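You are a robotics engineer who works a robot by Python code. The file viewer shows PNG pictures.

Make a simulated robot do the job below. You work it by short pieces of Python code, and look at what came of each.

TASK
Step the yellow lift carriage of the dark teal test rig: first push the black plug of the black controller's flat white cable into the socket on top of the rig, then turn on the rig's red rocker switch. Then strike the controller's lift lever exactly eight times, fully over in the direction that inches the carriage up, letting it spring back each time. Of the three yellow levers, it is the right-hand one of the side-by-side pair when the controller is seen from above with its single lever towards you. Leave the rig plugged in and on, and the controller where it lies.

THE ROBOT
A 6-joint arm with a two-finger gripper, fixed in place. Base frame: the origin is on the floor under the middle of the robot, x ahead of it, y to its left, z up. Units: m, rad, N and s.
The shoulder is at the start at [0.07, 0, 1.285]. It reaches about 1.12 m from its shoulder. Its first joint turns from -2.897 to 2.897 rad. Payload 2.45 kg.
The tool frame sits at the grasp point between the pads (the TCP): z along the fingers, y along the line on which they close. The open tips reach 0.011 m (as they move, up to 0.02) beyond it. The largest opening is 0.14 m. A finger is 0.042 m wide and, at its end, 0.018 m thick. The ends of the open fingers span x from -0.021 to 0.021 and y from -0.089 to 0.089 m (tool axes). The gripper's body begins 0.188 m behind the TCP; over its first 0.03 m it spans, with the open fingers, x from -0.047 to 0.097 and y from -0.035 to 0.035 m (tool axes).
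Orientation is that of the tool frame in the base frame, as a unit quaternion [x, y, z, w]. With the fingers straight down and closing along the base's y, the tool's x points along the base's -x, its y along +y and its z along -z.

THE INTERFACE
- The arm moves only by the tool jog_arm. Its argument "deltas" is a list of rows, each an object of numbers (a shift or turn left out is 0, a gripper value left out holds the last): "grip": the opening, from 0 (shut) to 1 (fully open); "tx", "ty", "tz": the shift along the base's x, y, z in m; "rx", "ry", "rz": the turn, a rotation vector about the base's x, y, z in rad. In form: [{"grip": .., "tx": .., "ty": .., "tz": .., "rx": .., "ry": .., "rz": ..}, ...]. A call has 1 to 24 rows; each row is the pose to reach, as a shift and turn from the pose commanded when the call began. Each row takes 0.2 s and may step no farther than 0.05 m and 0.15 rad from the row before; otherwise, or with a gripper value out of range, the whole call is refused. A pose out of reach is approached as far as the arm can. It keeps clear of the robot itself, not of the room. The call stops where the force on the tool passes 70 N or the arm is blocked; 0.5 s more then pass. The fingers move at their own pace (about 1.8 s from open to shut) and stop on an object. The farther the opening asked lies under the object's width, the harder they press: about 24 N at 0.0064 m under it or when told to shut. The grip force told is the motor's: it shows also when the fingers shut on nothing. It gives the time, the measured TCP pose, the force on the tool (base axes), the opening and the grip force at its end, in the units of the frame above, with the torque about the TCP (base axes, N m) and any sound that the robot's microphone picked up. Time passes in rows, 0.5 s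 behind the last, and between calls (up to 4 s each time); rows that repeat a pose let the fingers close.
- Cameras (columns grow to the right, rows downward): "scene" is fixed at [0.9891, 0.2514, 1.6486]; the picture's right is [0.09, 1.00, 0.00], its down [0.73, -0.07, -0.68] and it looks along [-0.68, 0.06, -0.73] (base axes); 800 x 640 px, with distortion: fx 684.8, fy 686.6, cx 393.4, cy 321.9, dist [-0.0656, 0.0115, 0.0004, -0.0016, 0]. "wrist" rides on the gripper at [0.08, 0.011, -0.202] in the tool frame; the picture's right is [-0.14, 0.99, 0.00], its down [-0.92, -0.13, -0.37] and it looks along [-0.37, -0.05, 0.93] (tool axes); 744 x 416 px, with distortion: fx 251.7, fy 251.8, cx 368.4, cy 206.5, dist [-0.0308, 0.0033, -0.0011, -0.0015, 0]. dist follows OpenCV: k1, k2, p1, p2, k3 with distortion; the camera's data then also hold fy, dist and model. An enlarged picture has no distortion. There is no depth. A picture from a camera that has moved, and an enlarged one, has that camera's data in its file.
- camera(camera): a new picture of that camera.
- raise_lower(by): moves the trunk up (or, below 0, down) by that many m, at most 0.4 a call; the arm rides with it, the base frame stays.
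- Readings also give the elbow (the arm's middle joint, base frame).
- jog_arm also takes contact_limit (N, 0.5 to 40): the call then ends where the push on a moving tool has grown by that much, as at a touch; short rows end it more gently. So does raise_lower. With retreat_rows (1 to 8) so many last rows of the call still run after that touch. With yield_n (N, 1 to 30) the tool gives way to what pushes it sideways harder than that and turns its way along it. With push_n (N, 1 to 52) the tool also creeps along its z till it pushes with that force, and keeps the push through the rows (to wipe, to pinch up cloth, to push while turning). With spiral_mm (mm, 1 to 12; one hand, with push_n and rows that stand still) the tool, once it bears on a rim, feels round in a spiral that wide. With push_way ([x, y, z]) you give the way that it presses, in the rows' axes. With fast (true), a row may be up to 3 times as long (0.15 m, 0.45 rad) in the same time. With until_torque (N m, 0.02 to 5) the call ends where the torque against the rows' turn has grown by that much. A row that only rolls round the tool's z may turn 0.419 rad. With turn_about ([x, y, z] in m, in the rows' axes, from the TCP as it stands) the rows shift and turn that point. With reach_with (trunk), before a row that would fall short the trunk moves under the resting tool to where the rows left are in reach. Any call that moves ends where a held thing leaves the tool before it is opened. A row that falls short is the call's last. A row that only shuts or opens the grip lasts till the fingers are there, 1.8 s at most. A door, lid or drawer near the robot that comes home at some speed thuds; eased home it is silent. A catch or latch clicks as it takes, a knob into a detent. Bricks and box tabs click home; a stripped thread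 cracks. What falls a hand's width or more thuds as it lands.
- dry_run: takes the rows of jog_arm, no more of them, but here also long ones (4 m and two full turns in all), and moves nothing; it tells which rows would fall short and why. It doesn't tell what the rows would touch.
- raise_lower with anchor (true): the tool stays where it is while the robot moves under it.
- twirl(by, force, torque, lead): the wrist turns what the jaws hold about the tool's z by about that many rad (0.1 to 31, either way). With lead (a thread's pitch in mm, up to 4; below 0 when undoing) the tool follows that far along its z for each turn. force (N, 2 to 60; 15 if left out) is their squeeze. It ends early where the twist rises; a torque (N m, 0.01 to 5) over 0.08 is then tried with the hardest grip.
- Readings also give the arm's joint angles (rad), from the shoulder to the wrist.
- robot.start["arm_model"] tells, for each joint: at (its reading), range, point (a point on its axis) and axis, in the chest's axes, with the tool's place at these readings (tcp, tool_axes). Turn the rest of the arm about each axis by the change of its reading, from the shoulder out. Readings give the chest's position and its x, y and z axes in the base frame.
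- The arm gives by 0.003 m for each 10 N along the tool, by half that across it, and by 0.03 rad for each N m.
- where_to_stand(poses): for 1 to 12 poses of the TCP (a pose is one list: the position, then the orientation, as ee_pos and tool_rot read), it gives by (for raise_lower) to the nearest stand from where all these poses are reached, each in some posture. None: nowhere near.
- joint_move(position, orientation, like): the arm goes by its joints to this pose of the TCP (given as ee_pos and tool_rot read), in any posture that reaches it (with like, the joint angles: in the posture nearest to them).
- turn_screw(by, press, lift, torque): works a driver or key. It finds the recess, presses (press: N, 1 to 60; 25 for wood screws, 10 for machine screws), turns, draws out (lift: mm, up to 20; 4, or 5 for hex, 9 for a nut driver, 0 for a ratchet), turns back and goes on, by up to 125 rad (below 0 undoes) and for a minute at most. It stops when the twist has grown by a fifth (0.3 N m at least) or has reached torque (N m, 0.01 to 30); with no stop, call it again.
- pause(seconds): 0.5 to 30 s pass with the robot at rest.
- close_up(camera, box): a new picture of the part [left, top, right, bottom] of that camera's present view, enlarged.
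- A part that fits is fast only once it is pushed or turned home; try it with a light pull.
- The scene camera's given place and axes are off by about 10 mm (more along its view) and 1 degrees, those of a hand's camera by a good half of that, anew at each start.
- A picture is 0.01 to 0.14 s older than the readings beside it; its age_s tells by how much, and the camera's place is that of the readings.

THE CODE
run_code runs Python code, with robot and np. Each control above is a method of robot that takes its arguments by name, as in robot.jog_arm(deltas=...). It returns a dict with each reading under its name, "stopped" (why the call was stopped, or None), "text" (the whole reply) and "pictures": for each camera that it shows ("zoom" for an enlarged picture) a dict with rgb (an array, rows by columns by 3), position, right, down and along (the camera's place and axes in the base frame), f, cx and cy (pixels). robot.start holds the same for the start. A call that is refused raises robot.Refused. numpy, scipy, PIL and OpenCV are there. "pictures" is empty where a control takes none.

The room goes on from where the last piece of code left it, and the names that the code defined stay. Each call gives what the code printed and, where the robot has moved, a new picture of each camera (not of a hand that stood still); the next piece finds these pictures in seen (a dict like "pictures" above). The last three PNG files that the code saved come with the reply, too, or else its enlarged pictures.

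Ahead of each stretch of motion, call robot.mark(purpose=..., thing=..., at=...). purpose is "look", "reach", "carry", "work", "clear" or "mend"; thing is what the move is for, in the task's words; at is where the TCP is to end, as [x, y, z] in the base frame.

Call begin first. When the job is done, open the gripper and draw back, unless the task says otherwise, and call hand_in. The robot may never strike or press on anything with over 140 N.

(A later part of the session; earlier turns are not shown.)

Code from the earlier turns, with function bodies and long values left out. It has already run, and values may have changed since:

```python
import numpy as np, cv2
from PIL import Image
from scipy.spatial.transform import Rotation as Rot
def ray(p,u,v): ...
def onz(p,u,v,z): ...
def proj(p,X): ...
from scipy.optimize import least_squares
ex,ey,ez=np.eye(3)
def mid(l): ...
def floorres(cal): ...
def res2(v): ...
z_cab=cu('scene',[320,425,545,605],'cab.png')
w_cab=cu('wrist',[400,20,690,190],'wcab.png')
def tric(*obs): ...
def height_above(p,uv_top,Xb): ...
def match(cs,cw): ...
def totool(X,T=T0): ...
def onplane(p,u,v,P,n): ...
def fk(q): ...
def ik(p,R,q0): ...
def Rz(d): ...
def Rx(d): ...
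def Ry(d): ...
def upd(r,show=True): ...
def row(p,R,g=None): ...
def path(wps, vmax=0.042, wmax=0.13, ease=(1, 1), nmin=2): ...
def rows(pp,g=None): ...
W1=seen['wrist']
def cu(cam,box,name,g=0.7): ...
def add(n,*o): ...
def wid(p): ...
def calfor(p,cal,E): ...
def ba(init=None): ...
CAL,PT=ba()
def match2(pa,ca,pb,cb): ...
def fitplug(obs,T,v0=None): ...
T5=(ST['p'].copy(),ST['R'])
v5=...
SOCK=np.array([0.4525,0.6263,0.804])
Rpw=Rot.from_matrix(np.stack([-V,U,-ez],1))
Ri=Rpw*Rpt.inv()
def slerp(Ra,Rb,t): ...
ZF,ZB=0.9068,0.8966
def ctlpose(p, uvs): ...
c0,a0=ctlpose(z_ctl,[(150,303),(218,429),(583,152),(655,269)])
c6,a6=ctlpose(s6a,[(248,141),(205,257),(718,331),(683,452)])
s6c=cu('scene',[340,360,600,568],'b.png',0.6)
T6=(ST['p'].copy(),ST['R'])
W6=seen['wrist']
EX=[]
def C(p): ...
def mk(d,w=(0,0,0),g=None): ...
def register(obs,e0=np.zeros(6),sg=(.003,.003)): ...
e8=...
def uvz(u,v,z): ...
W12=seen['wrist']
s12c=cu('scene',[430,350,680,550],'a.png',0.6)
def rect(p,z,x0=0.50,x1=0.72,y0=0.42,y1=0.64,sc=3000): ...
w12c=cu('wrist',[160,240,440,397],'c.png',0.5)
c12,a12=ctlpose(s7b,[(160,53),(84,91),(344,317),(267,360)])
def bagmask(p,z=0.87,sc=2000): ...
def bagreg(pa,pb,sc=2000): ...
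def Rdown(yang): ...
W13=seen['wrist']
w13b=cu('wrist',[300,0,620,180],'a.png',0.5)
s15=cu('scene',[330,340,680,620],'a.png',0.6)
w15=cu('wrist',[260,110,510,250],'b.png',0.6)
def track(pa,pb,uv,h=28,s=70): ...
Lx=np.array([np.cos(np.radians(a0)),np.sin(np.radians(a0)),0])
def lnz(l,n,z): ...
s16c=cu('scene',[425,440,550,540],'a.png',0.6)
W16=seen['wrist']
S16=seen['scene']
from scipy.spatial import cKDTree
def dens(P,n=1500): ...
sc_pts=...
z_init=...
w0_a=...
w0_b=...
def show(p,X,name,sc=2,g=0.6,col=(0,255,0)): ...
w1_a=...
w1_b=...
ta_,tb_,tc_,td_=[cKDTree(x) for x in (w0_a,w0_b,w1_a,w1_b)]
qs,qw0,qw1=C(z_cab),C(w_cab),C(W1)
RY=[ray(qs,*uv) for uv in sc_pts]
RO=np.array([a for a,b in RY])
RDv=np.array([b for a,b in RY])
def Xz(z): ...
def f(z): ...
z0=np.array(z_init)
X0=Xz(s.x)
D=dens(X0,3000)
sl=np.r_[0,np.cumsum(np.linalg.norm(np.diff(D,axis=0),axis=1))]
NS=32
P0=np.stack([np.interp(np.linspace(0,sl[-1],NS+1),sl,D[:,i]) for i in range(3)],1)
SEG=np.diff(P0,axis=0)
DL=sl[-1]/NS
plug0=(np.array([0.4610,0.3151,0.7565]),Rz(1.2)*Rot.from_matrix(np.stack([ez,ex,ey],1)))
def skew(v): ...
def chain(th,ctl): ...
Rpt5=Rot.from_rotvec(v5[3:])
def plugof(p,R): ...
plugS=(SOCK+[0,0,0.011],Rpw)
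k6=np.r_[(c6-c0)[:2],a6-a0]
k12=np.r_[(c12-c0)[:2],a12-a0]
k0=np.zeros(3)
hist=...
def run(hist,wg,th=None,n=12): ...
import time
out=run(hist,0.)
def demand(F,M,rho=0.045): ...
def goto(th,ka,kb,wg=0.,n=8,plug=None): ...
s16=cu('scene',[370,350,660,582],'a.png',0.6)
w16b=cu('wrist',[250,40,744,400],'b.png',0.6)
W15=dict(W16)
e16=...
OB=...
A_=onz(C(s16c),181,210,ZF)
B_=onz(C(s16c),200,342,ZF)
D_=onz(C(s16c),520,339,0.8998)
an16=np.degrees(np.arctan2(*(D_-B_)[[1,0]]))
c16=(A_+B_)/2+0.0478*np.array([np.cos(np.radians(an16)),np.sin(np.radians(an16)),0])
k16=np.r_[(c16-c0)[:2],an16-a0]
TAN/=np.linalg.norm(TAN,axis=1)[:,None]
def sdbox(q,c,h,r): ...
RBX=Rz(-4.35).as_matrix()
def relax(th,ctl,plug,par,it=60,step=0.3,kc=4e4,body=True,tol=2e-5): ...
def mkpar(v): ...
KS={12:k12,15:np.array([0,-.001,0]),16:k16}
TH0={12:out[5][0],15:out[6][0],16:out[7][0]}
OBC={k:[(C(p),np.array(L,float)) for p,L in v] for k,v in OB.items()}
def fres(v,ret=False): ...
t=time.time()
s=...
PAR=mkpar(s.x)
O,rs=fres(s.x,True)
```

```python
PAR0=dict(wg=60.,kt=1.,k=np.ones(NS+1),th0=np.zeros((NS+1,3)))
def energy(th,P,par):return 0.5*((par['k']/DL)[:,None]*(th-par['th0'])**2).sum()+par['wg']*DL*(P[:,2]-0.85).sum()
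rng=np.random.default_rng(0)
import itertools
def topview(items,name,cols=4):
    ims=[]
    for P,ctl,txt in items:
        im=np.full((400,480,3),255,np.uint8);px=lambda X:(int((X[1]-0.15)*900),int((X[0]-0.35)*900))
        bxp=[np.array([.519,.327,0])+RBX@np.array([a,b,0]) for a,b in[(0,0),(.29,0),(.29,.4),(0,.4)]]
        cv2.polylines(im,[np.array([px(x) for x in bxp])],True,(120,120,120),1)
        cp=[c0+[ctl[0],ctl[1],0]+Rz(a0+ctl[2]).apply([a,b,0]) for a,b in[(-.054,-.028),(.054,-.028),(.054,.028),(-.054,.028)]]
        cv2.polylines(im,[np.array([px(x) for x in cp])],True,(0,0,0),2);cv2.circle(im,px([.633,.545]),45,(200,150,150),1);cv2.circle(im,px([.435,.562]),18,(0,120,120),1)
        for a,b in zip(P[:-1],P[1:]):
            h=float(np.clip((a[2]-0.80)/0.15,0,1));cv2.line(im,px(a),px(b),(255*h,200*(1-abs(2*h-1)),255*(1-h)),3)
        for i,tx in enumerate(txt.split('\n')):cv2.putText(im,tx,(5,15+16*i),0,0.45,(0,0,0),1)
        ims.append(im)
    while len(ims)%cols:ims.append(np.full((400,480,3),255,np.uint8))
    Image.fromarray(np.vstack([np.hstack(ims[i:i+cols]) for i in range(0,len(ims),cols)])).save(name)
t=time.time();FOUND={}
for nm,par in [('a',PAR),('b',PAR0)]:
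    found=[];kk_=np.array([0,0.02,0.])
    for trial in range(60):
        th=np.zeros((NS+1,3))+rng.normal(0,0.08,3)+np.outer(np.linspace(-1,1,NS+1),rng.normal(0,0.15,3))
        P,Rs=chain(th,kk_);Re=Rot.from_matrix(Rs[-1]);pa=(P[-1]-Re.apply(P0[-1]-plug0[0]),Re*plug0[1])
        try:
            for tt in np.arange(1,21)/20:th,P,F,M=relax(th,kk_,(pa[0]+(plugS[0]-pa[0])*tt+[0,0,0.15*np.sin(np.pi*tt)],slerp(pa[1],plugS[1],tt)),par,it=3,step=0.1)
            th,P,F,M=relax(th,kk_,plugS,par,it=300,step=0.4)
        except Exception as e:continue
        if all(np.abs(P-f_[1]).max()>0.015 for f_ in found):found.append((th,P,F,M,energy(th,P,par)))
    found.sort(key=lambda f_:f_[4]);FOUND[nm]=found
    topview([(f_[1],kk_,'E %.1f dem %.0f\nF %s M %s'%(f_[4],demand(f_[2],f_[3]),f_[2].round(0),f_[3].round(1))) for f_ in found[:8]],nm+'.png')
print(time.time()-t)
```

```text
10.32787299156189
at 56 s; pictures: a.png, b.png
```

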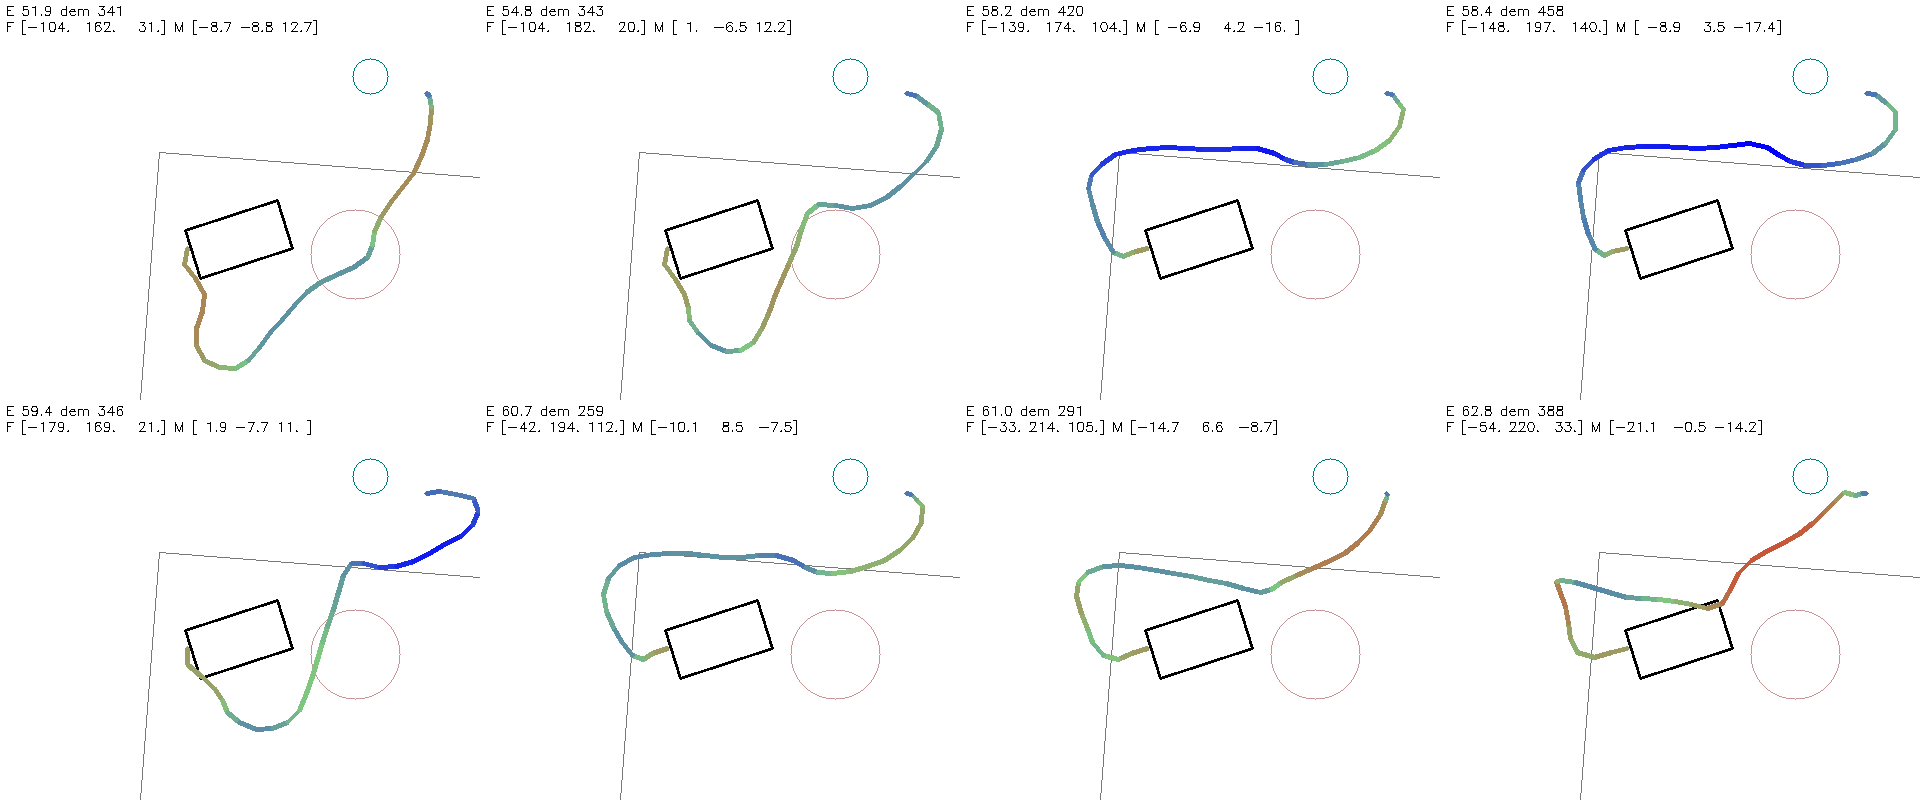

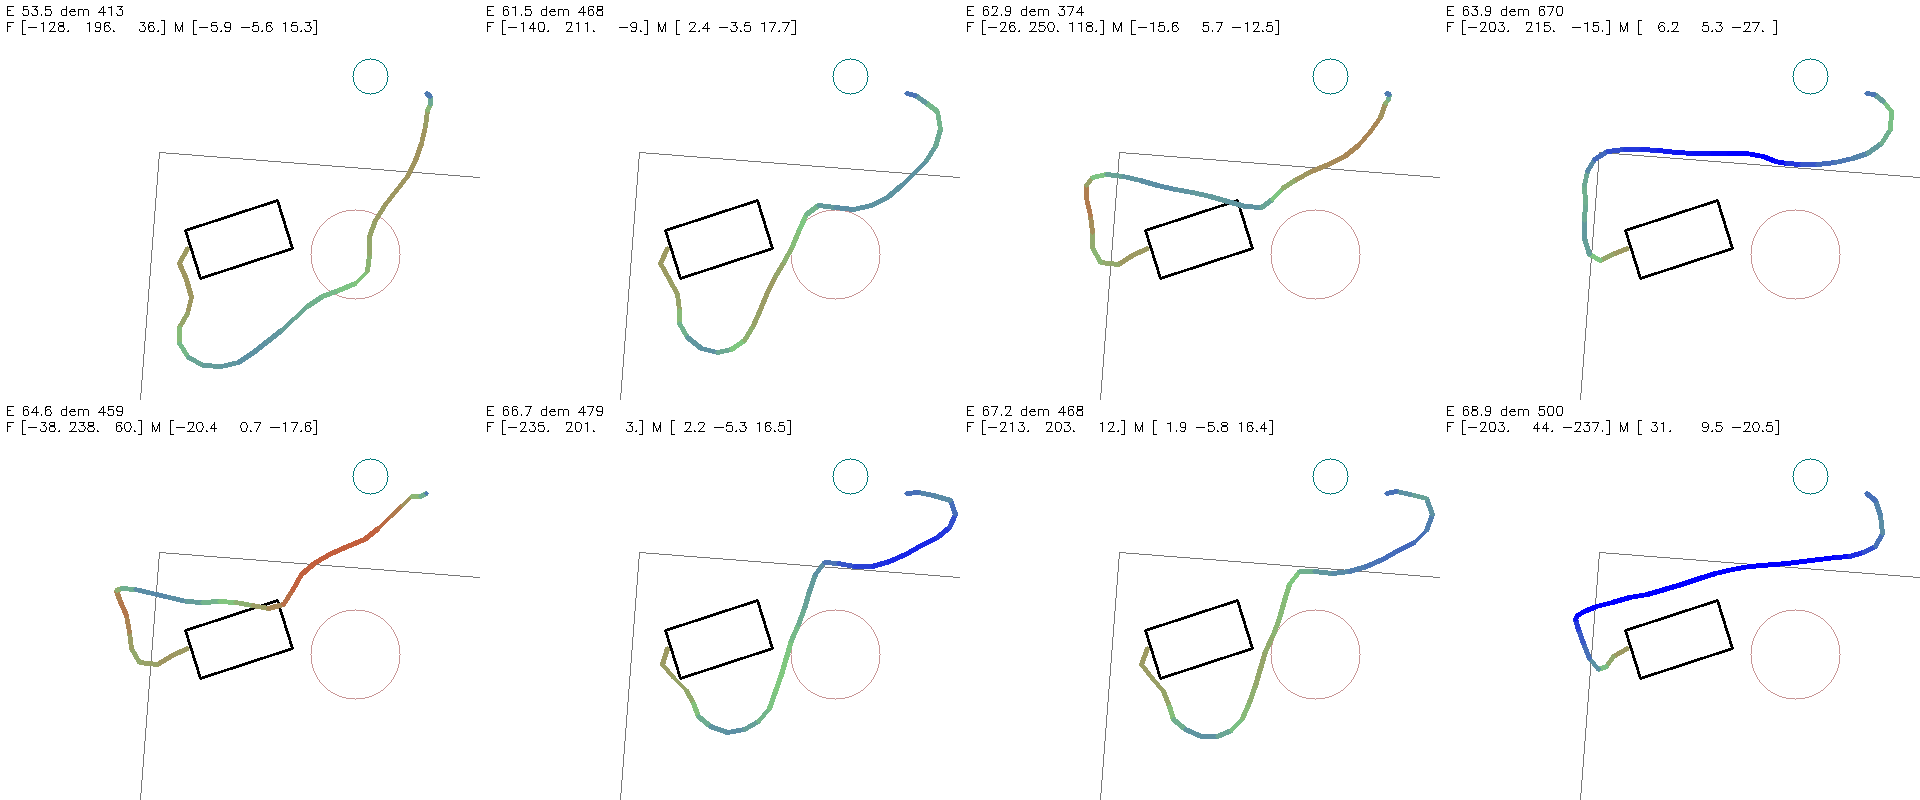

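```python
def relaxf(S,ctl,plug,par,it=40,step=0.3,kc=4e4,tol=2e-5):
    th,anc=S;anc=dict(anc);wg=par['wg'];th0=par['th0'];kt=par['kt'];mu=par['mu']
    Rt=plug[1]*plug0[1].inv();pt=plug[0]+Rt.apply(P0[-1]-plug0[0]);kk=par['k']/DL
    Rc_=Rz(a0+ctl[2]).as_matrix();oc=np.r_[c0[:2]+ctl[:2],0.85];Rtl=Ry(6.2).as_matrix()
    for _ in range(it):
        P,Rs=chain(th,ctl);Fx=np.zeros((NS+1,3));Fx[:,2]=-wg*DL;cons=[];Fb=np.zeros((NS+1,3))
        sd,n=sdbox((P-[0.519,0.327,0.85])@RBX,np.array([.145,.2,-.05]),np.array([.145,.2,.05]),0);n=n@RBX.T;na={}
        for a in np.nonzero(sd<0.005)[0]:
            fn=kc*(0.005-sd[a]);Tm=np.eye(3)-np.outer(n[a],n[a]);ft=-kc*Tm@(P[a]-anc.get(a,P[a]));m=np.linalg.norm(ft)
            if m>mu*fn:ft*=mu*fn/m
            na[a]=P[a]+ft/kc;Fx[a]+=fn*n[a]+ft;cons.append((a,np.eye(3)))
        for Rr,c,h,rr_ in [(Rc_@Rtl,np.array([-.003,0,.031]),np.array([.054,.0285,.020]),.004),(Rc_,np.array([.003,0,.0]),np.array([.041,.019,.02]),.001)]:
            sd,n=sdbox((P-oc)@Rr,c,h,rr_);n=n@Rr.T
            for a in np.nonzero(sd<0.004)[0]:
                if a>2:cons.append((a,n[a][None]));ff=kc*(0.004-sd[a])*n[a];Fx[a]+=ff;Fb[a]+=ff
        Fs=np.cumsum(Fx[::-1],0)[::-1];Ms=np.cumsum(np.cross(P,Fx)[::-1],0)[::-1]-np.cross(P,Fs)
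        q=th-th0;tq=kk[:,None]*(q+(kt-1)*(q*TAN).sum(1)[:,None]*TAN)
        g=(Ms-np.einsum('nij,nj->ni',Rs[:-1],tq)).ravel()
        J=np.vstack([np.hstack(list(-skew(P[-1]-P))),np.tile(np.eye(3),NS+1)])
        e=np.r_[pt-P[-1],(Rt*Rot.from_matrix(Rs[-1]).inv()).as_rotvec()]
        H=np.diag(np.repeat(kk,3))*max(1,kt)/step
        for a,NN in cons:
            for nn in NN:
                jr=np.cross(P[a]-P,nn);jr[a:]=0;jr=jr.ravel();H+=kc*np.outer(jr,jr)
        sol=np.linalg.solve(np.block([[H,-J.T],[J,np.zeros((6,6))]]),np.r_[g,e]);dw=sol[:-6].reshape(-1,3);lam=sol[-6:]
        th=(Rot.from_rotvec(np.einsum('nji,nj->ni',Rs[:-1],dw))*Rot.from_rotvec(th)).as_rotvec();anc=na
        if np.abs(dw).max()<tol:break
    cc=oc+Rc_@[0.003,0,0];Fe=Fx-Fb
    return (th,anc),P,lam[:3]+Fe.sum(0),lam[3:]+np.cross(P[-1]-cc,lam[:3])+np.cross(P-cc,Fe).sum(0)
def gof(S,ks,par,n=16):
    for ka,kb in zip(ks[:-1],ks[1:]):
        ka,kb=np.array(ka,float),np.array(kb,float)
        for t in np.arange(1,n+1)/n:o=relaxf(S,ka+(kb-ka)*t,plugS,par,it=6 if t<1 else 60);S=o[0]
    return o
def err(k,P):
    Pd=dens(P,1500);r=[]
    for q,L in OBC[k]:
        d,i=cKDTree(proj(q,Pd)).query(L);r.append(d/q['f']*np.linalg.norm(Pd[i]-q['position'],axis=1))
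    return round(1e3*np.sqrt((np.concatenate(r)**2).mean()),1)
from scipy.optimize import minimize
def muneed(F,M,ang,W):
    Ri_=Rz(a0+ang).inv();F=Ri_.apply(F);M=Ri_.apply(M);c=np.array([[a*.041,b*.019] for a in(-1,1) for b in(-1,1)])
    Nt=W-F[2];cop=np.array([M[1]-W*0.003,-M[0]])/Nt;u=np.clip(cop/[.041,.019],-1,1)
    Nn=Nt*(1+np.sign(c[:,0])*u[0])*(1+np.sign(c[:,1])*u[1])/4
    def f(v):
        vel=v[:2]+v[2]/.04*np.stack([-c[:,1],c[:,0]],1);return -(F[:2]@v[:2]+M[2]*v[2]/.04)/(Nn@np.linalg.norm(vel,axis=1))
    return round(-minimize(f,np.r_[F[:2],M[2]/.04]/200,method='Nelder-Mead').fun,3)
MODELS=[]
for nm,base in [('a',PAR),('b',PAR0)]:
    for mu in [0.3,0.6,1.0]:
        par=dict(base,mu=mu);o12=relaxf((TH0[12],{}),k12,plugS,par,it=150)
        o15=gof(o12[0],[k12,KS[15]],par,n=30);o16=gof(o15[0],[KS[15],k16],par)
        print(nm,mu,[(err(k,o[1]),o[2].round(0).tolist(),o[3].round(1).tolist(),muneed(o[2],o[3],KS[k][2],800)) for k,o in[(12,o12),(15,o15),(16,o16)]])
        MODELS.append((nm,par,o16))
for ks in [[k16,[0,0,15]],[k16,[-.015,.025,15]],[k16,[0,0,15],[-.015,.025,15]],[k16,[0,0,30],[-.015,.025,15]],[k16,[.01,-.02,20],[-.015,.025,18]],[k16,[.01,-.02,35],[-.015,.025,18]],[k16,[.01,-.02,20],[0,.03,18]],[k16,[.01,-.02,20],[-.03,0,18]]]:
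    print(np.array(ks[1:]).tolist())
    for nm,par,o16 in [MODELS[1],MODELS[4]]:
        o=gof(o16[0],ks,par);print('   ',nm,o[2].round(0),o[3].round(1),muneed(o[2],o[3],ks[-1][2],800))
```

```text
a 0.3 [(np.float64(6.7), [52.0, 90.0, 15.0], [-3.2, 5.7, -7.5], np.float64(0.304)), (np.float64(11.4), [-53.0, 210.0, 98.0], [-13.9, 6.1, -11.4], np.float64(0.675)), (np.float64(6.5), [-7.0, 206.0, 93.0], [-10.6, 8.8, -12.4], np.float64(0.697))]
a 0.6 [(np.float64(6.7), [52.0, 90.0, 15.0], [-3.2, 5.7, -7.5], np.float64(0.304)), (np.float64(11.3), [-65.0, 196.0, 92.0], [-12.8, 5.8, -11.9], np.float64(0.667)), (np.float64(5.5), [-11.0, 203.0, 88.0], [-11.0, 8.5, -12.7], np.float64(0.711))]
a 1.0 [(np.float64(6.7), [52.0, 90.0, 15.0], [-3.2, 5.7, -7.5], np.float64(0.304)), (np.float64(20.5), [-140.0, 142.0, 54.0], [-7.7, 3.5, -19.4], np.float64(0.821)), (np.float64(6.7), [-50.0, 183.0, 69.0], [-7.8, 6.6, -14.6], np.float64(0.692))]
b 0.3 [(np.float64(11.8), [76.0, 106.0, 33.0], [-1.5, 6.2, -10.5], np.float64(0.421)), (np.float64(16.7), [-43.0, 255.0, 116.0], [-15.5, 5.1, -13.9], np.float64(0.872)), (np.float64(11.7), [19.0, 247.0, 111.0], [-13.9, 8.8, -15.3], np.float64(0.732))]
b 0.6 [(np.float64(11.3), [75.0, 105.0, 32.0], [-1.5, 6.1, -10.3], np.float64(0.415)), (np.float64(14.8), [-58.0, 243.0, 103.0], [-14.3, 4.8, -15.5], np.float64(0.887)), (np.float64(11.1), [18.0, 248.0, 110.0], [-14.3, 8.6, -15.3], np.float64(0.964))]
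b 1.0 [(np.float64(11.0), [73.0, 104.0, 32.0], [-1.5, 6.0, -10.2], np.float64(0.41)), (np.float64(9.7), [-83.0, 231.0, 86.0], [-11.5, 4.5, -19.1], np.float64(0.924)), (np.float64(9.4), [0.0, 239.0, 96.0], [-12.7, 8.0, -17.1], np.float64(0.968))]
[[0, 0, 15]]
    a [-90. 165. 120.] [-10.    6.1  -7.8] 0.469
    b [-86. 240. 124.] [-15.    3.  -12.4] 0.721
[[-0.015, 0.025, 15.0]]
    a [-150.  130.   74.] [ -7.5   5.1 -15. ] 0.656
    b [-89. 227. 167.] [-13.3   5.3 -13.5] 0.809
[[0.0, 0.0, 15.0], [-0.015, 0.025, 15.0]]
    a [-82. 164. 119.] [-12.5   4.6  -5.7] 0.406
    b [ -0. 166. 225.] [-13.3   7.3  -8.6] 0.548
[[0.0, 0.0, 30.0], [-0.015, 0.025, 15.0]]
    a [-62. 186. 136.] [-14.9   3.7  -1.3] 0.331
    b [  2. 172. 231.] [-13.3   7.5  -8.9] 0.577
[[0.01, -0.02, 20.0], [-0.015, 0.025, 18.0]]
    a [-85. 169. 139.] [-14.4   2.8  -4.1] 0.387
    b [-25. 251. 194.] [-13.4   6.9 -12.1] 0.767
[[0.01, -0.02, 35.0], [-0.015, 0.025, 18.0]]
    a [-46. 212. 178.] [-17.5   2.6  -1.3] 0.383
    b [-29. 183. 291.] [-10.7  10.1  -7.2] 0.656
[[0.01, -0.02, 20.0], [0.0, 0.03, 18.0]]
    a [-79. 173. 139.] [-13.8   4.1  -5.8] 0.435
    b [-66. 255. 133.] [-14.2   4.  -12.9] 0.721
[[0.01, -0.02, 20.0], [-0.03, 0.0, 18.0]]
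    a [-78. 151. 174.] [-14.1   1.5  -0.6] 0.296
    b [ 13. 179. 302.] [-11.7  10.3  -6.2] 0.628
at 56 s; pictures: none, as the robot has not moved
```

```python
ims=[]
for nm,par in [('a',PAR),('b',PAR0)]:
    th=np.zeros((NS+1,3))
    for (ka,pa),(kb,pb) in zip(hist[:5],hist[1:6]):
        for t in np.arange(1,31)/30:th,P,F,M=relax(th,ka+(kb-ka)*t,(pa[0]+(pb[0]-pa[0])*t,slerp(pa[1],pb[1],t)),par,it=4,step=0.05)
        th,P,F,M=relax(th,kb,pb,par,it=100,step=0.05)
        print(nm,F.round(0),M.round(1),muneed(F,M,kb[2],800))
    ims.append(show(s6c,P,None,1))
Image.fromarray(np.hstack(ims)).save('a.png')
items=[]
for nm,par in [('a',PAR),('b',PAR0)]:
    th16=relax(O[16][0],k16,plugS,par,it=200)[0]
    for an in [10,22]:
        line=[]
        for dxy in [(0,0),(-.035,0),(-.025,.025),(0,.035),(.025,.025),(-.025,-.02)]:
            th=th16
            for ka,kb in [(k16,np.r_[0,0,an]),(np.r_[0,0,an],np.r_[dxy,an])]:
                for t in np.arange(1,13)/12:th,P,F,M=relax(th,ka+(kb-ka)*t,plugS,par,it=8 if t<1 else 100,step=0.2)
            line.append((dxy,float(muneed(F,M,an,800))))
            if an==22 and dxy in[(0,0),(-.035,0),(-.025,.025),(0,.035)]:items.append((P,kb,'%s mu %.2f\nF %s M %s'%(kb,line[-1][1],F.round(0),M.round(1))))
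        print(nm,an,line)
topview(items,'b.png')
```

```text
a [  8.  -0. -18.] [ 0.7 -0.9  0. ] 0.01
a [22.  6. 30.] [-2.8 -1.8  2.1] 0.077
a [26.  8. -7.] [-2.2  0.7  2.7] 0.092
a [ 9. 56. 12.] [-6.6  1.   3.4] 0.127
a [ -5. 149.  27.] [-12.    1.7   3.3] 0.22
b [  3.  -2. -12.] [1.9 0.8 0.4] 0.013
b [16.  4. 39.] [-1.8 -0.3  1.9] 0.066
b [18. 25.  5.] [-1.3  1.8  3. ] 0.099
b [10. 90. 30.] [-6.5  1.5  4.1] 0.171
b [ 30. 171.  56.] [-11.7   4.9  -0. ] 0.234
a 10 [((0, 0), 0.665), ((-0.035, 0), 0.389), ((-0.025, 0.025), 0.619), ((0, 0.035), 0.801), ((0.025, 0.025), 0.456), ((-0.025, -0.02), 0.389)]
a 22 [((0, 0), 0.743), ((-0.035, 0), 0.505), ((-0.025, 0.025), 0.781), ((0, 0.035), 0.939), ((0.025, 0.025), 1.234), ((-0.025, -0.02), 0.435)]
b 10 [((0, 0), 0.753), ((-0.035, 0), 0.891), ((-0.025, 0.025), 0.692), ((0, 0.035), 0.657), ((0.025, 0.025), 0.719), ((-0.025, -0.02), 0.714)]
b 22 [((0, 0), 1.043), ((-0.035, 0), 1.098), ((-0.025, 0.025), 0.848), ((0, 0.035), 0.719), ((0.025, 0.025), 0.838), ((-0.025, -0.02), 1.311)]
at 56 s; pictures: a.png, b.png
```

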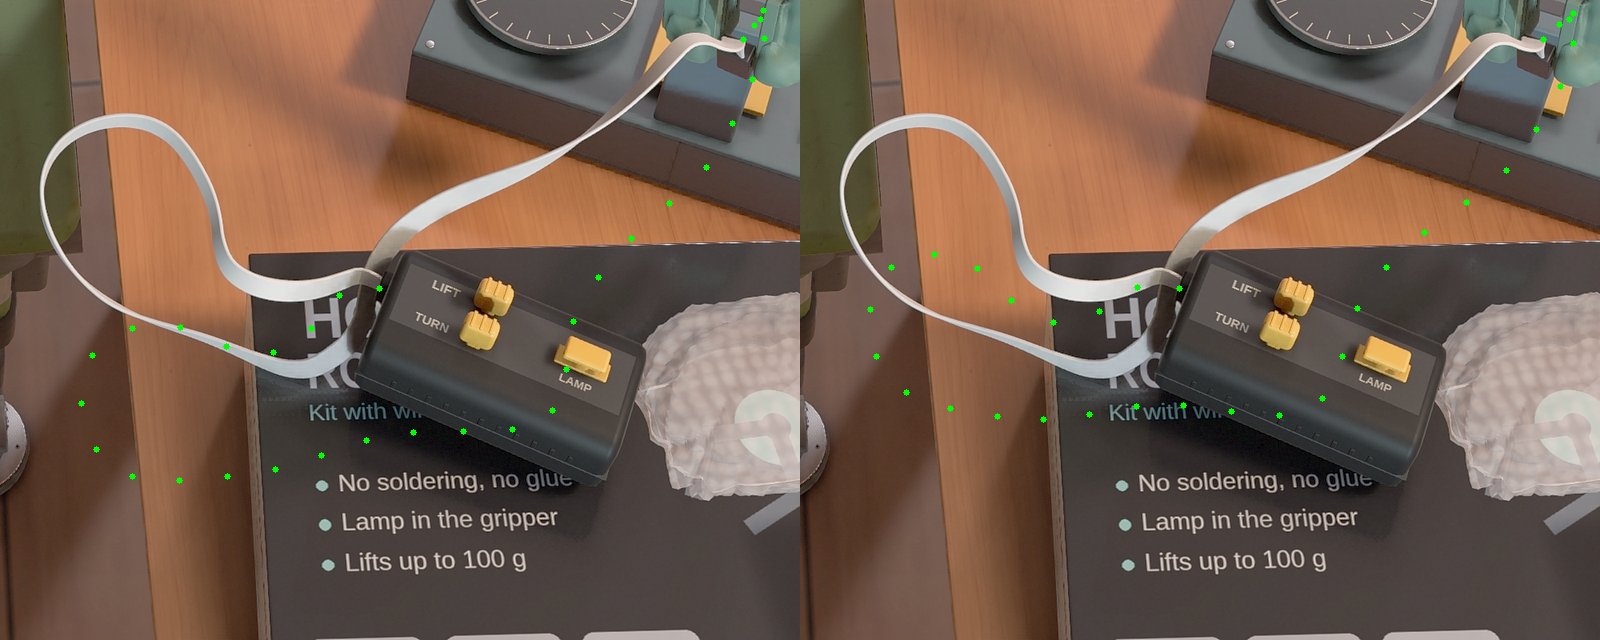

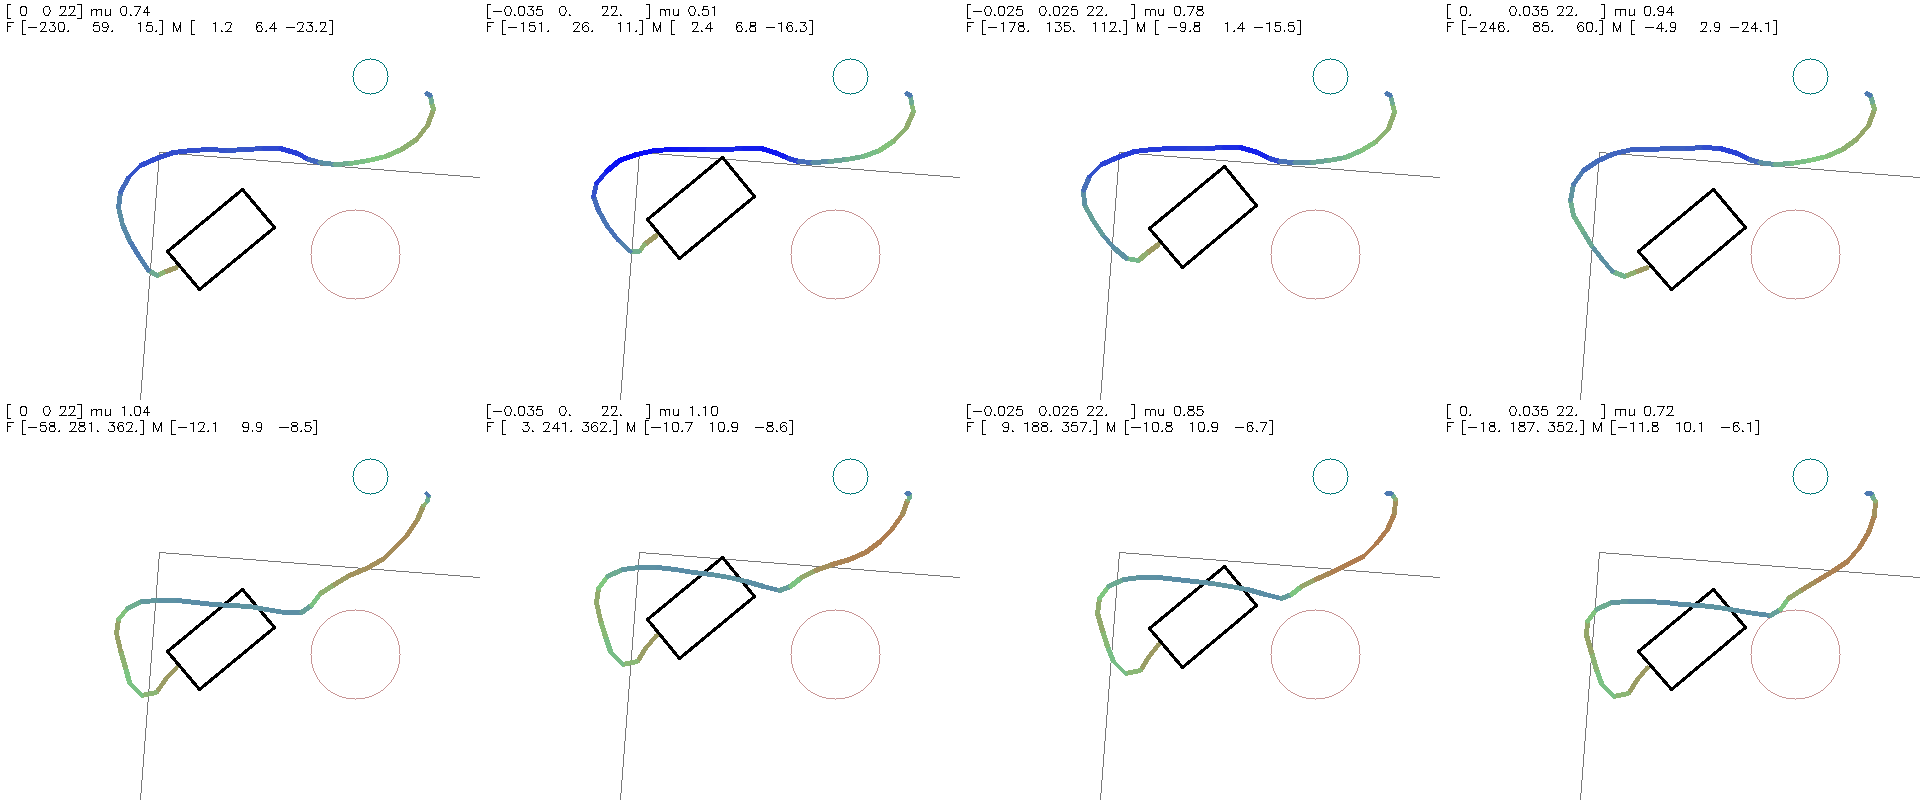

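```python
cb=match2(s16,OB[16][0][1][:13],w16b,OB[16][1][1][:11])
print(((cb-[0.519,0.327,0.85])@RBX)[7:])
cb=match2(w16b,[(392,203),(357,235),(347,260),(358,290),(370,335)],s16,OB[16][0][1][11:])
print(((cb-[0.519,0.327,0.85])@RBX))
cb=match2(W15,OB[15][1][1][6:11],s15,OB[15][0][1][5:14])
print(((cb-[0.519,0.327,0.85])@RBX))
s16d=cu('scene',[470,405,590,501],'a.png',0.5)
w16d=cu('wrist',[370,170,580,290],'b.png',0.5)
```

```text
(185, 363) [0.6039 0.3343 0.8942] 0.0012
(165, 380) [0.6077 0.3262 0.8867] 0.0001
(140, 400) [-1.3771  0.6534 -3.0824] 0.0001
(110, 404) [0.6129 0.3005 0.8787] 0.0
(82, 390) [0.6017 0.2888 0.8731] 0.0001
(73, 350) [0.5799 0.2868 0.8713] 0.0002
(68, 290) [0.556  0.287  0.8851] 0.0001
(61, 245) [0.5309 0.2862 0.8845] 0.0001
(66, 230) [0.5226 0.2895 0.884 ] 0.0
(110, 233) [0.583  0.3029 0.9757] 0.0001
(180, 238) [0.6191 0.326  1.0258] 0.0
(260, 239) [0.5126 0.3889 0.8428] 0.0002
(335, 243) [0.5058 0.4306 0.819 ] 0.0014
[[ 0.015  -0.0398  0.0345]
 [ 0.0064 -0.0371  0.034 ]
 [ 0.0656 -0.0191  0.1257]
 [ 0.0999  0.0066  0.1758]
 [-0.0111  0.0612 -0.0072]
 [-0.021   0.1023 -0.031 ]]
(392, 203) [0.5157 0.4217 0.8393] 0.0
(357, 235) [0.5547 0.4439 0.8776] 0.0001
(347, 260) [0.5549 0.4783 0.8686] 0.0
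(358, 290) [0.5437 0.4951 0.8905] 0.0001
(370, 335) [0.5277 0.529  0.9091] 0.0
[[-0.0105  0.0942 -0.0107]
 [ 0.0267  0.1193  0.0276]
 [ 0.0244  0.1536  0.0186]
 [ 0.0119  0.1695  0.0405]
 [-0.0066  0.2021  0.0591]]
(480, 87) [0.5431 0.2915 0.8811] 0.0
(487, 110) [0.5209 0.3054 0.8562] 0.0
(483, 140) [0.509  0.3325 0.8413] 0.0001
(468, 180) [0.5138 0.3743 0.8468] 0.0003
(450, 220) [0.5072 0.4329 0.8182] 0.0002
[[ 0.0267 -0.0335  0.0311]
 [ 0.0035 -0.0214  0.0062]
 [-0.0104  0.0048 -0.0087]
 [-0.0088  0.0468 -0.0032]
 [-0.0198  0.1047 -0.0318]]
at 56 s; pictures: a.png, b.png
```

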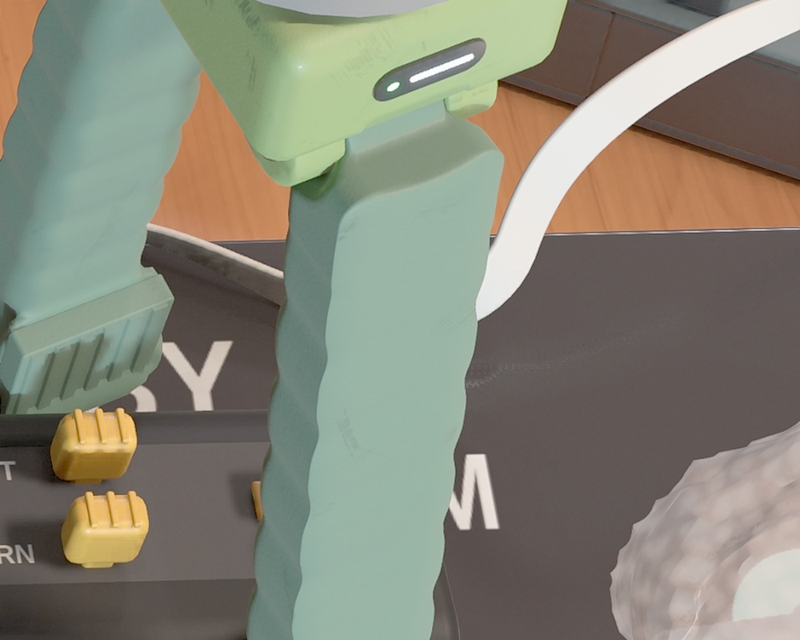

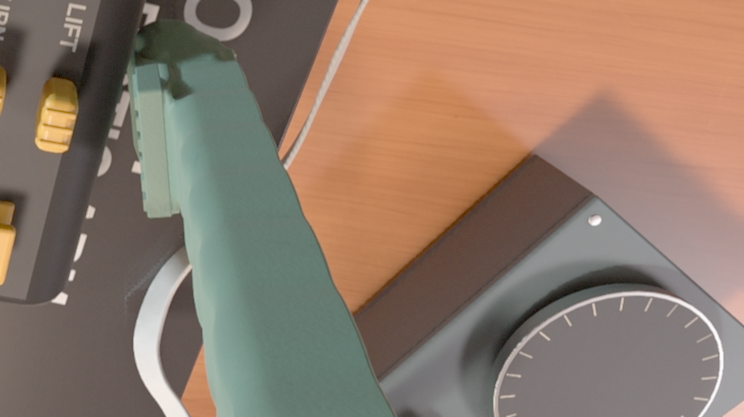

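```python
SUB=5;ii=np.repeat(np.arange(NS),SUB);fr=np.tile((np.arange(SUB)+.5)/SUB,NS)
def chain(th,ctl):
    Rb=Rz(ctl[2]).as_matrix();p=c0+[ctl[0],ctl[1],ctl[3] if len(ctl)>3 else 0]+Rb@(P0[0]-c0)
    Q=Rot.from_rotvec(th).as_matrix();Rs=np.empty((NS+2,3,3));Rs[0]=Rb
    for i in range(NS+1):Rs[i+1]=Rs[i]@Q[i]
    return np.vstack([p,p+np.cumsum(np.einsum('nij,nj->ni',Rs[1:NS+1],SEG),0)]),Rs
def relaxf(S,ctl,plug,par,it=40,step=0.3,kc=6e4,tol=2e-5):
    th,anc=S;anc=dict(anc);wg=par['wg'];th0=par['th0'];kt=par['kt'];mu=par['mu'];rad=0.005
    Rt=plug[1]*plug0[1].inv();pt=plug[0]+Rt.apply(P0[-1]-plug0[0]);kk=par['k']/DL
    Rc_=Rz(a0+ctl[2]).as_matrix();oc=np.r_[c0[:2]+ctl[:2],0.85+(ctl[3] if len(ctl)>3 else 0)]
    obst=[(np.array([0.519,0.327,0.85]),RBX,np.array([.145,.2,-.1]),np.array([.145,.2,.1]),0),(oc,Rc_,np.array([.006,0,-.01]),np.array([.044,.022,.06]),.003)]
    for _ in range(it):
        P,Rs=chain(th,ctl);Q=P[ii]*(1-fr[:,None])+P[ii+1]*fr[:,None];Fx=np.zeros((NS+1,3));Fx[:,2]=-wg*DL;Fb=np.zeros((NS+1,3));na={}
        H=np.diag(np.repeat(kk,3))*max(1,kt)/step
        for b,(o_,R_,c,h,rr_) in enumerate(obst):
            Ql=(Q-o_)@R_;sd,n=sdbox(Ql,c,h,rr_)
            for a in np.nonzero(sd<rad+0.001)[0]:
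                if b==1 and ii[a]<4:continue
                fn=kc*max(0,rad-sd[a]);dd=Ql[a]-anc.get((b,a),Ql[a]);ft=-0.2*kc*(dd-n[a]*(dd@n[a]));m=np.linalg.norm(ft)
                if m>mu*fn:ft*=mu*fn/m
                na[b,a]=Ql[a]+ft/kc/0.2;ff=R_@(fn*n[a]+ft)
                for j,w_ in((ii[a],1-fr[a]),(ii[a]+1,fr[a])):
                    Fx[j]+=w_*ff
                    if b:Fb[j]+=w_*ff
                Ja=-skew(Q[a]-P);Ja[ii[a]+1:]=0;Ja=Ja.transpose(1,0,2).reshape(3,-1);nw=R_@n[a]
                H+=kc*Ja.T@((0.2 if fn>0 and mu>0 else 0.0)*np.eye(3)+0.9*np.outer(nw,nw))@Ja
        Fs=np.cumsum(Fx[::-1],0)[::-1];Ms=np.cumsum(np.cross(P,Fx)[::-1],0)[::-1]-np.cross(P,Fs)
        q=th-th0;tq=kk[:,None]*(q+(kt-1)*(q*TAN).sum(1)[:,None]*TAN)
        g=(Ms-np.einsum('nij,nj->ni',Rs[:-1],tq)).ravel()
        J=np.vstack([np.hstack(list(-skew(P[-1]-P))),np.tile(np.eye(3),NS+1)])
        e=np.r_[pt-P[-1],(Rt*Rot.from_matrix(Rs[-1]).inv()).as_rotvec()]
        sol=np.linalg.solve(np.block([[H,-J.T],[J,np.zeros((6,6))]]),np.r_[g,e]);dw=sol[:-6].reshape(-1,3);lam=sol[-6:]
        th=(Rot.from_rotvec(np.einsum('nji,nj->ni',Rs[:-1],dw))*Rot.from_rotvec(th)).as_rotvec();anc=na
        if np.abs(dw).max()<tol:break
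    cc=oc+Rc_@[0.003,0,0];Fe=Fx-Fb
    return (th,anc),P,lam[:3]+Fe.sum(0),lam[3:]+np.cross(P[-1]-cc,lam[:3])+np.cross(P-cc,Fe).sum(0)
def k4(k):return np.r_[k,0][:4].astype(float)
def gof(S,ks,par):
    for ka,kb in zip(ks[:-1],ks[1:]):
        ka,kb=k4(ka),k4(kb);n=int(max(4,np.abs((kb-ka)/[.002,.002,1.5,.002]).max()))
        for t in np.arange(1,n+1)/n:o=relaxf(S,ka+(kb-ka)*t,plugS,par,it=5 if t<1 else 80,step=0.25);S=o[0]
    return o
t=time.time();MODELS=[]
PARc=dict(PAR0,wg=130.);PARd=dict(PAR0,wg=220.)
for nm,base in [('a',PAR),('b',PAR0),('c',PARc),('d',PARd)]:
    for mu in [0.3,0.7]:
        par=dict(base,mu=mu);o12=relaxf((TH0[12],{}),k12,plugS,par,it=150,step=0.1)
        o15=gof(o12[0],[k12,np.r_[KS[15],.003]],par);o16=gof(o15[0],[np.r_[KS[15],.003],k16],par)
        print(nm,mu,[(float(err(k,o[1])),o[2].round(0).tolist(),o[3].round(1).tolist(),float(muneed(o[2],o[3],KS[k][2],800))) for k,o in[(12,o12),(15,o15),(16,o16)]])
        MODELS.append((nm,par,o16))
print(time.time()-t)
```

```text
a 0.3 [(7.2, [50.0, 89.0, 17.0], [-3.5, 5.9, -7.6], 0.307), (10.0, [-121.0, 173.0, 72.0], [-6.6, 6.0, -16.6], 0.727), (7.7, [-35.0, 197.0, 85.0], [-6.7, 8.0, -13.3], 0.653)]
a 0.7 [(7.2, [50.0, 89.0, 17.0], [-3.5, 5.9, -7.6], 0.307), (8.5, [-128.0, 167.0, 68.0], [-5.2, 6.1, -16.3], 0.69), (5.9, [-38.0, 193.0, 81.0], [-7.2, 7.6, -13.5], 0.663)]
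b 0.3 [(11.1, [73.0, 106.0, 35.0], [-1.8, 6.5, -10.6], 0.428), (15.6, [-48.0, 250.0, 113.0], [-14.4, 5.3, -14.2], 0.839), (11.2, [20.0, 248.0, 111.0], [-14.4, 8.8, -15.3], 0.729)]
b 0.7 [(10.6, [74.0, 105.0, 35.0], [-1.8, 6.5, -10.4], 0.422), (7.6, [-76.0, 243.0, 91.0], [-10.2, 5.5, -18.4], 0.859), (9.4, [4.0, 241.0, 99.0], [-13.1, 8.2, -16.8], 0.981)]
c 0.3 [(10.3, [64.0, 102.0, 23.0], [-1.1, 4.7, -10.2], 0.388), (14.0, [-53.0, 243.0, 100.0], [-12.3, 5.9, -14.7], 0.768), (13.1, [29.0, 248.0, 105.0], [-13.1, 9.4, -14.5], 0.736)]
c 0.7 [(9.8, [60.0, 100.0, 22.0], [-1.1, 4.6, -10.1], 0.38), (3.8, [-159.0, 228.0, 55.0], [-4.2, 4.5, -25.3], 0.953), (8.7, [-43.0, 231.0, 67.0], [-6.6, 6.6, -20.5], 0.88)]
d 0.3 [(10.4, [48.0, 97.0, 7.0], [-0.1, 2.4, -10.1], 0.352), (6.9, [-150.0, 212.0, 51.0], [-4.0, 5.2, -25.0], 0.926), (9.6, [-49.0, 229.0, 58.0], [-4.7, 6.6, -20.6], 0.831)]
d 0.7 [(9.9, [44.0, 95.0, 5.0], [-0.1, 2.2, -10.0], 0.344), (4.1, [-183.0, 214.0, 35.0], [-0.9, 4.6, -26.7], 0.921), (7.2, [-58.0, 224.0, 53.0], [-3.8, 6.1, -20.7], 0.807)]
4.093355178833008
at 56 s; pictures: none, as the robot has not moved
```

```python
t=time.time();RES=[]
for mid in [[],[[0,0,15,0.06]],[[0.0,-0.02,35,0.06]],[[-.03,-0.02,10,0.0]],[[0.03,-0.02,20,0.06],[0.03,-0.02,20,0.0]]]:
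    for fin in [[0,0,20],[-.03,0,20],[-.025,.025,20],[0,.035,20],[-.025,.025,8]]:
        oo=[gof(o16[0],[k16]+mid+[fin],par) for nm,par,o16 in [MODELS[1],MODELS[5],MODELS[7]]]
        RES.append((mid,fin,oo));print(mid,fin,[float(muneed(o[2],o[3],fin[2],800)) for o in oo],oo[1][2].round(0),oo[1][3].round(1))
print(time.time()-t)
topview([(oo[1][1],fin,'%s\n%s\nF %s M %s'%(mid,fin,oo[1][2].round(0),oo[1][3].round(1))) for mid,fin,oo in RES[:15]],'a.png',5)
```

```text
[] [0, 0, 20] [1.0, 0.706, 1.391] [-131.  227.  111.] [-10.3   5.  -13.3]
[] [-0.03, 0, 20] [0.634, 0.89, 0.863] [-216.  176.   67.] [ -4.9   4.2 -23. ]
[] [-0.025, 0.025, 20] [0.814, 1.082, 1.033] [-278.  125.   39.] [ -2.3   2.1 -31.8]
[] [0, 0.035, 20] [1.141, 0.654, 0.622] [-121.  199.   94.] [-11.8   3.5 -13.2]
[] [-0.025, 0.025, 8] [0.598, 0.823, 0.796] [-157.  177.   58.] [ -5.4   4.1 -21.5]
[[0, 0, 15, 0.06]] [0, 0, 20] [1.008, 1.145, 1.074] [170. 296. 328.] [-14.8  12.7  -8.6]
code59:47: RuntimeWarning: divide by zero encountered in scalar divide
  vel=v[:2]+v[2]/.04*np.stack([-c[:,1],c[:,0]],1);return -(F[:2]@v[:2]+M[2]*v[2]/.04)/(Nn@np.linalg.norm(vel,axis=1))
[[0, 0, 15, 0.06]] [-0.03, 0, 20] [0.657, 2.959348532145959e+16, 1.747319209868769e+16] [640. 228. 847.] [ -2.6  36.  -17.9]
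[[0, 0, 15, 0.06]] [-0.025, 0.025, 20] [2.763, 8420161623357309.0, 5.329] [714. 156. 935.] [ -0.1  39.3 -17.5]
[[0, 0, 15, 0.06]] [0, 0.035, 20] [1.284, 0.957, 0.847] [167. 143. 295.] [-11.5  11.8 -10.1]
[[0, 0, 15, 0.06]] [-0.025, 0.025, 8] [0.98, 3.925, 4.22] [433. 155. 529.] [ -8.9  21.6 -11.3]
[[0.0, -0.02, 35, 0.06]] [0, 0, 20] [0.83, 0.554, 0.527] [ 38. 268. 181.] [-17.5   4.9  -6.1]
scipy/optimize/_optimize.py:869: RuntimeWarning: invalid value encountered in subtract
  np.max(np.abs(fsim[0] - fsim[1:])) <= fatol):
[[0.0, -0.02, 35, 0.06]] [-0.03, 0, 20] [0.618, inf, inf] [431. 120. 585.] [ -6.6  25.3 -10.1]
[[0.0, -0.02, 35, 0.06]] [-0.025, 0.025, 20] [2.147, 1.473, 1.367] [294. 130. 388.] [-10.8  16.3  -7.9]
[[0.0, -0.02, 35, 0.06]] [0, 0.035, 20] [1.09, 0.581, 0.556] [-50. 200. 110.] [-14.6   2.3 -11.8]
[[0.0, -0.02, 35, 0.06]] [-0.025, 0.025, 8] [0.649, 0.742, 0.708] [238. 162. 299.] [-14.9  11.6  -7.2]
[[-0.03, -0.02, 10, 0.0]] [0, 0, 20] [1.027, 1.248, 1.179] [-391.  132.    5.] [  2.8   2.6 -40.8]
[[-0.03, -0.02, 10, 0.0]] [-0.03, 0, 20] [0.669, 0.886, 0.846] [-231.  155.   51.] [ -3.1   4.4 -24.3]
[[-0.03, -0.02, 10, 0.0]] [-0.025, 0.025, 20] [0.909, 1.039, 0.962] [-285.   92.   20.] [  0.    2.6 -32.7]
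[[-0.03, -0.02, 10, 0.0]] [0, 0.035, 20] [1.176, 1.349, 1.275] [-428.   12.  -31.] [  7.1  -0.3 -49.2]
[[-0.03, -0.02, 10, 0.0]] [-0.025, 0.025, 8] [0.636, 0.833, 0.804] [-167.  177.   57.] [ -4.4   4.3 -22.2]
[[0.03, -0.02, 20, 0.06], [0.03, -0.02, 20, 0.0]] [0, 0, 20] [4.202, 0.5, 0.473] [127. 198. 182.] [-14.8   7.1  -4.6]
[[0.03, -0.02, 20, 0.06], [0.03, -0.02, 20, 0.0]] [-0.03, 0, 20] [2.342, 0.658, 0.646] [185. 174. 193.] [-12.5   9.3  -6.8]
[[0.03, -0.02, 20, 0.06], [0.03, -0.02, 20, 0.0]] [-0.025, 0.025, 20] [1.455, 0.496, 0.472] [171. 142. 155.] [-12.8   7.9  -5.3]
[[0.03, -0.02, 20, 0.06], [0.03, -0.02, 20, 0.0]] [0, 0.035, 20] [0.685, 0.451, 0.411] [108. 160. 143.] [-14.1   6.1  -5.7]
[[0.03, -0.02, 20, 0.06], [0.03, -0.02, 20, 0.0]] [-0.025, 0.025, 8] [1.133, 0.445, 0.426] [175. 144. 155.] [-13.8   9.1  -4.5]
34.25025463104248
at 56 s; pictures: none, as the robot has not moved
```

```python
import warnings;warnings.filterwarnings('ignore')
PARm=dict(PAR0,wg=170.,mu=0.0);PARf=dict(PARm,mu=0.7)
plugT=(plugS[0],Rz(180)*plugS[1])
def search(kk_,plug,n=40):
    found=[]
    for trial in range(n):
        th=np.zeros((NS+1,3))+rng.normal(0,0.07,3)+np.outer(np.linspace(-1,1,NS+1),rng.normal(0,0.15,3))
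        P,Rs=chain(th,kk_);Re=Rot.from_matrix(Rs[-1]);pa=(P[-1]-Re.apply(P0[-1]-plug0[0]),Re*plug0[1]);S=(th,{})
        try:
            for tt in np.arange(1,21)/20:S=relaxf(S,kk_,(pa[0]+(plug[0]-pa[0])*tt+[0,0,0.15*np.sin(np.pi*tt)],slerp(pa[1],plug[1],tt)),PARm,it=3,step=0.1)[0]
            o=relaxf(S,kk_,plug,PARm,it=150,step=0.4,tol=1e-4)
        except Exception as e:continue
        if all(np.abs(o[1]-f_[1]).max()>0.02 for f_ in found):found.append(o+(energy(o[0][0],o[1],PARm),))
    found.sort(key=lambda f_:f_[4]);return found
t=time.time();kk_=np.array([-0.01,0.02,0.])
fT=search(kk_,plugT);fS=search(kk_,plugS)
def item(f_,kk_):return (f_[1],kk_,'%s mu %.2f\nF %s M %s'%(('E %.1f'%f_[4]) if len(f_)>4 else kk_,muneed(f_[2],f_[3],kk_[2],800),f_[2].round(0),f_[3].round(1)))
topview([item(f_,kk_) for f_ in fT[:8]],'t1.png');topview([item(f_,kk_) for f_ in fS[:8]],'t2.png')
topview([item(oo[1],fin) for mid,fin,oo in RES[:5]+RES[10:15]+RES[20:]],'t3.png',5)
print(time.time()-t)
```

```text
7.842355728149414
at 56 s; pictures: t1.png, t2.png
```

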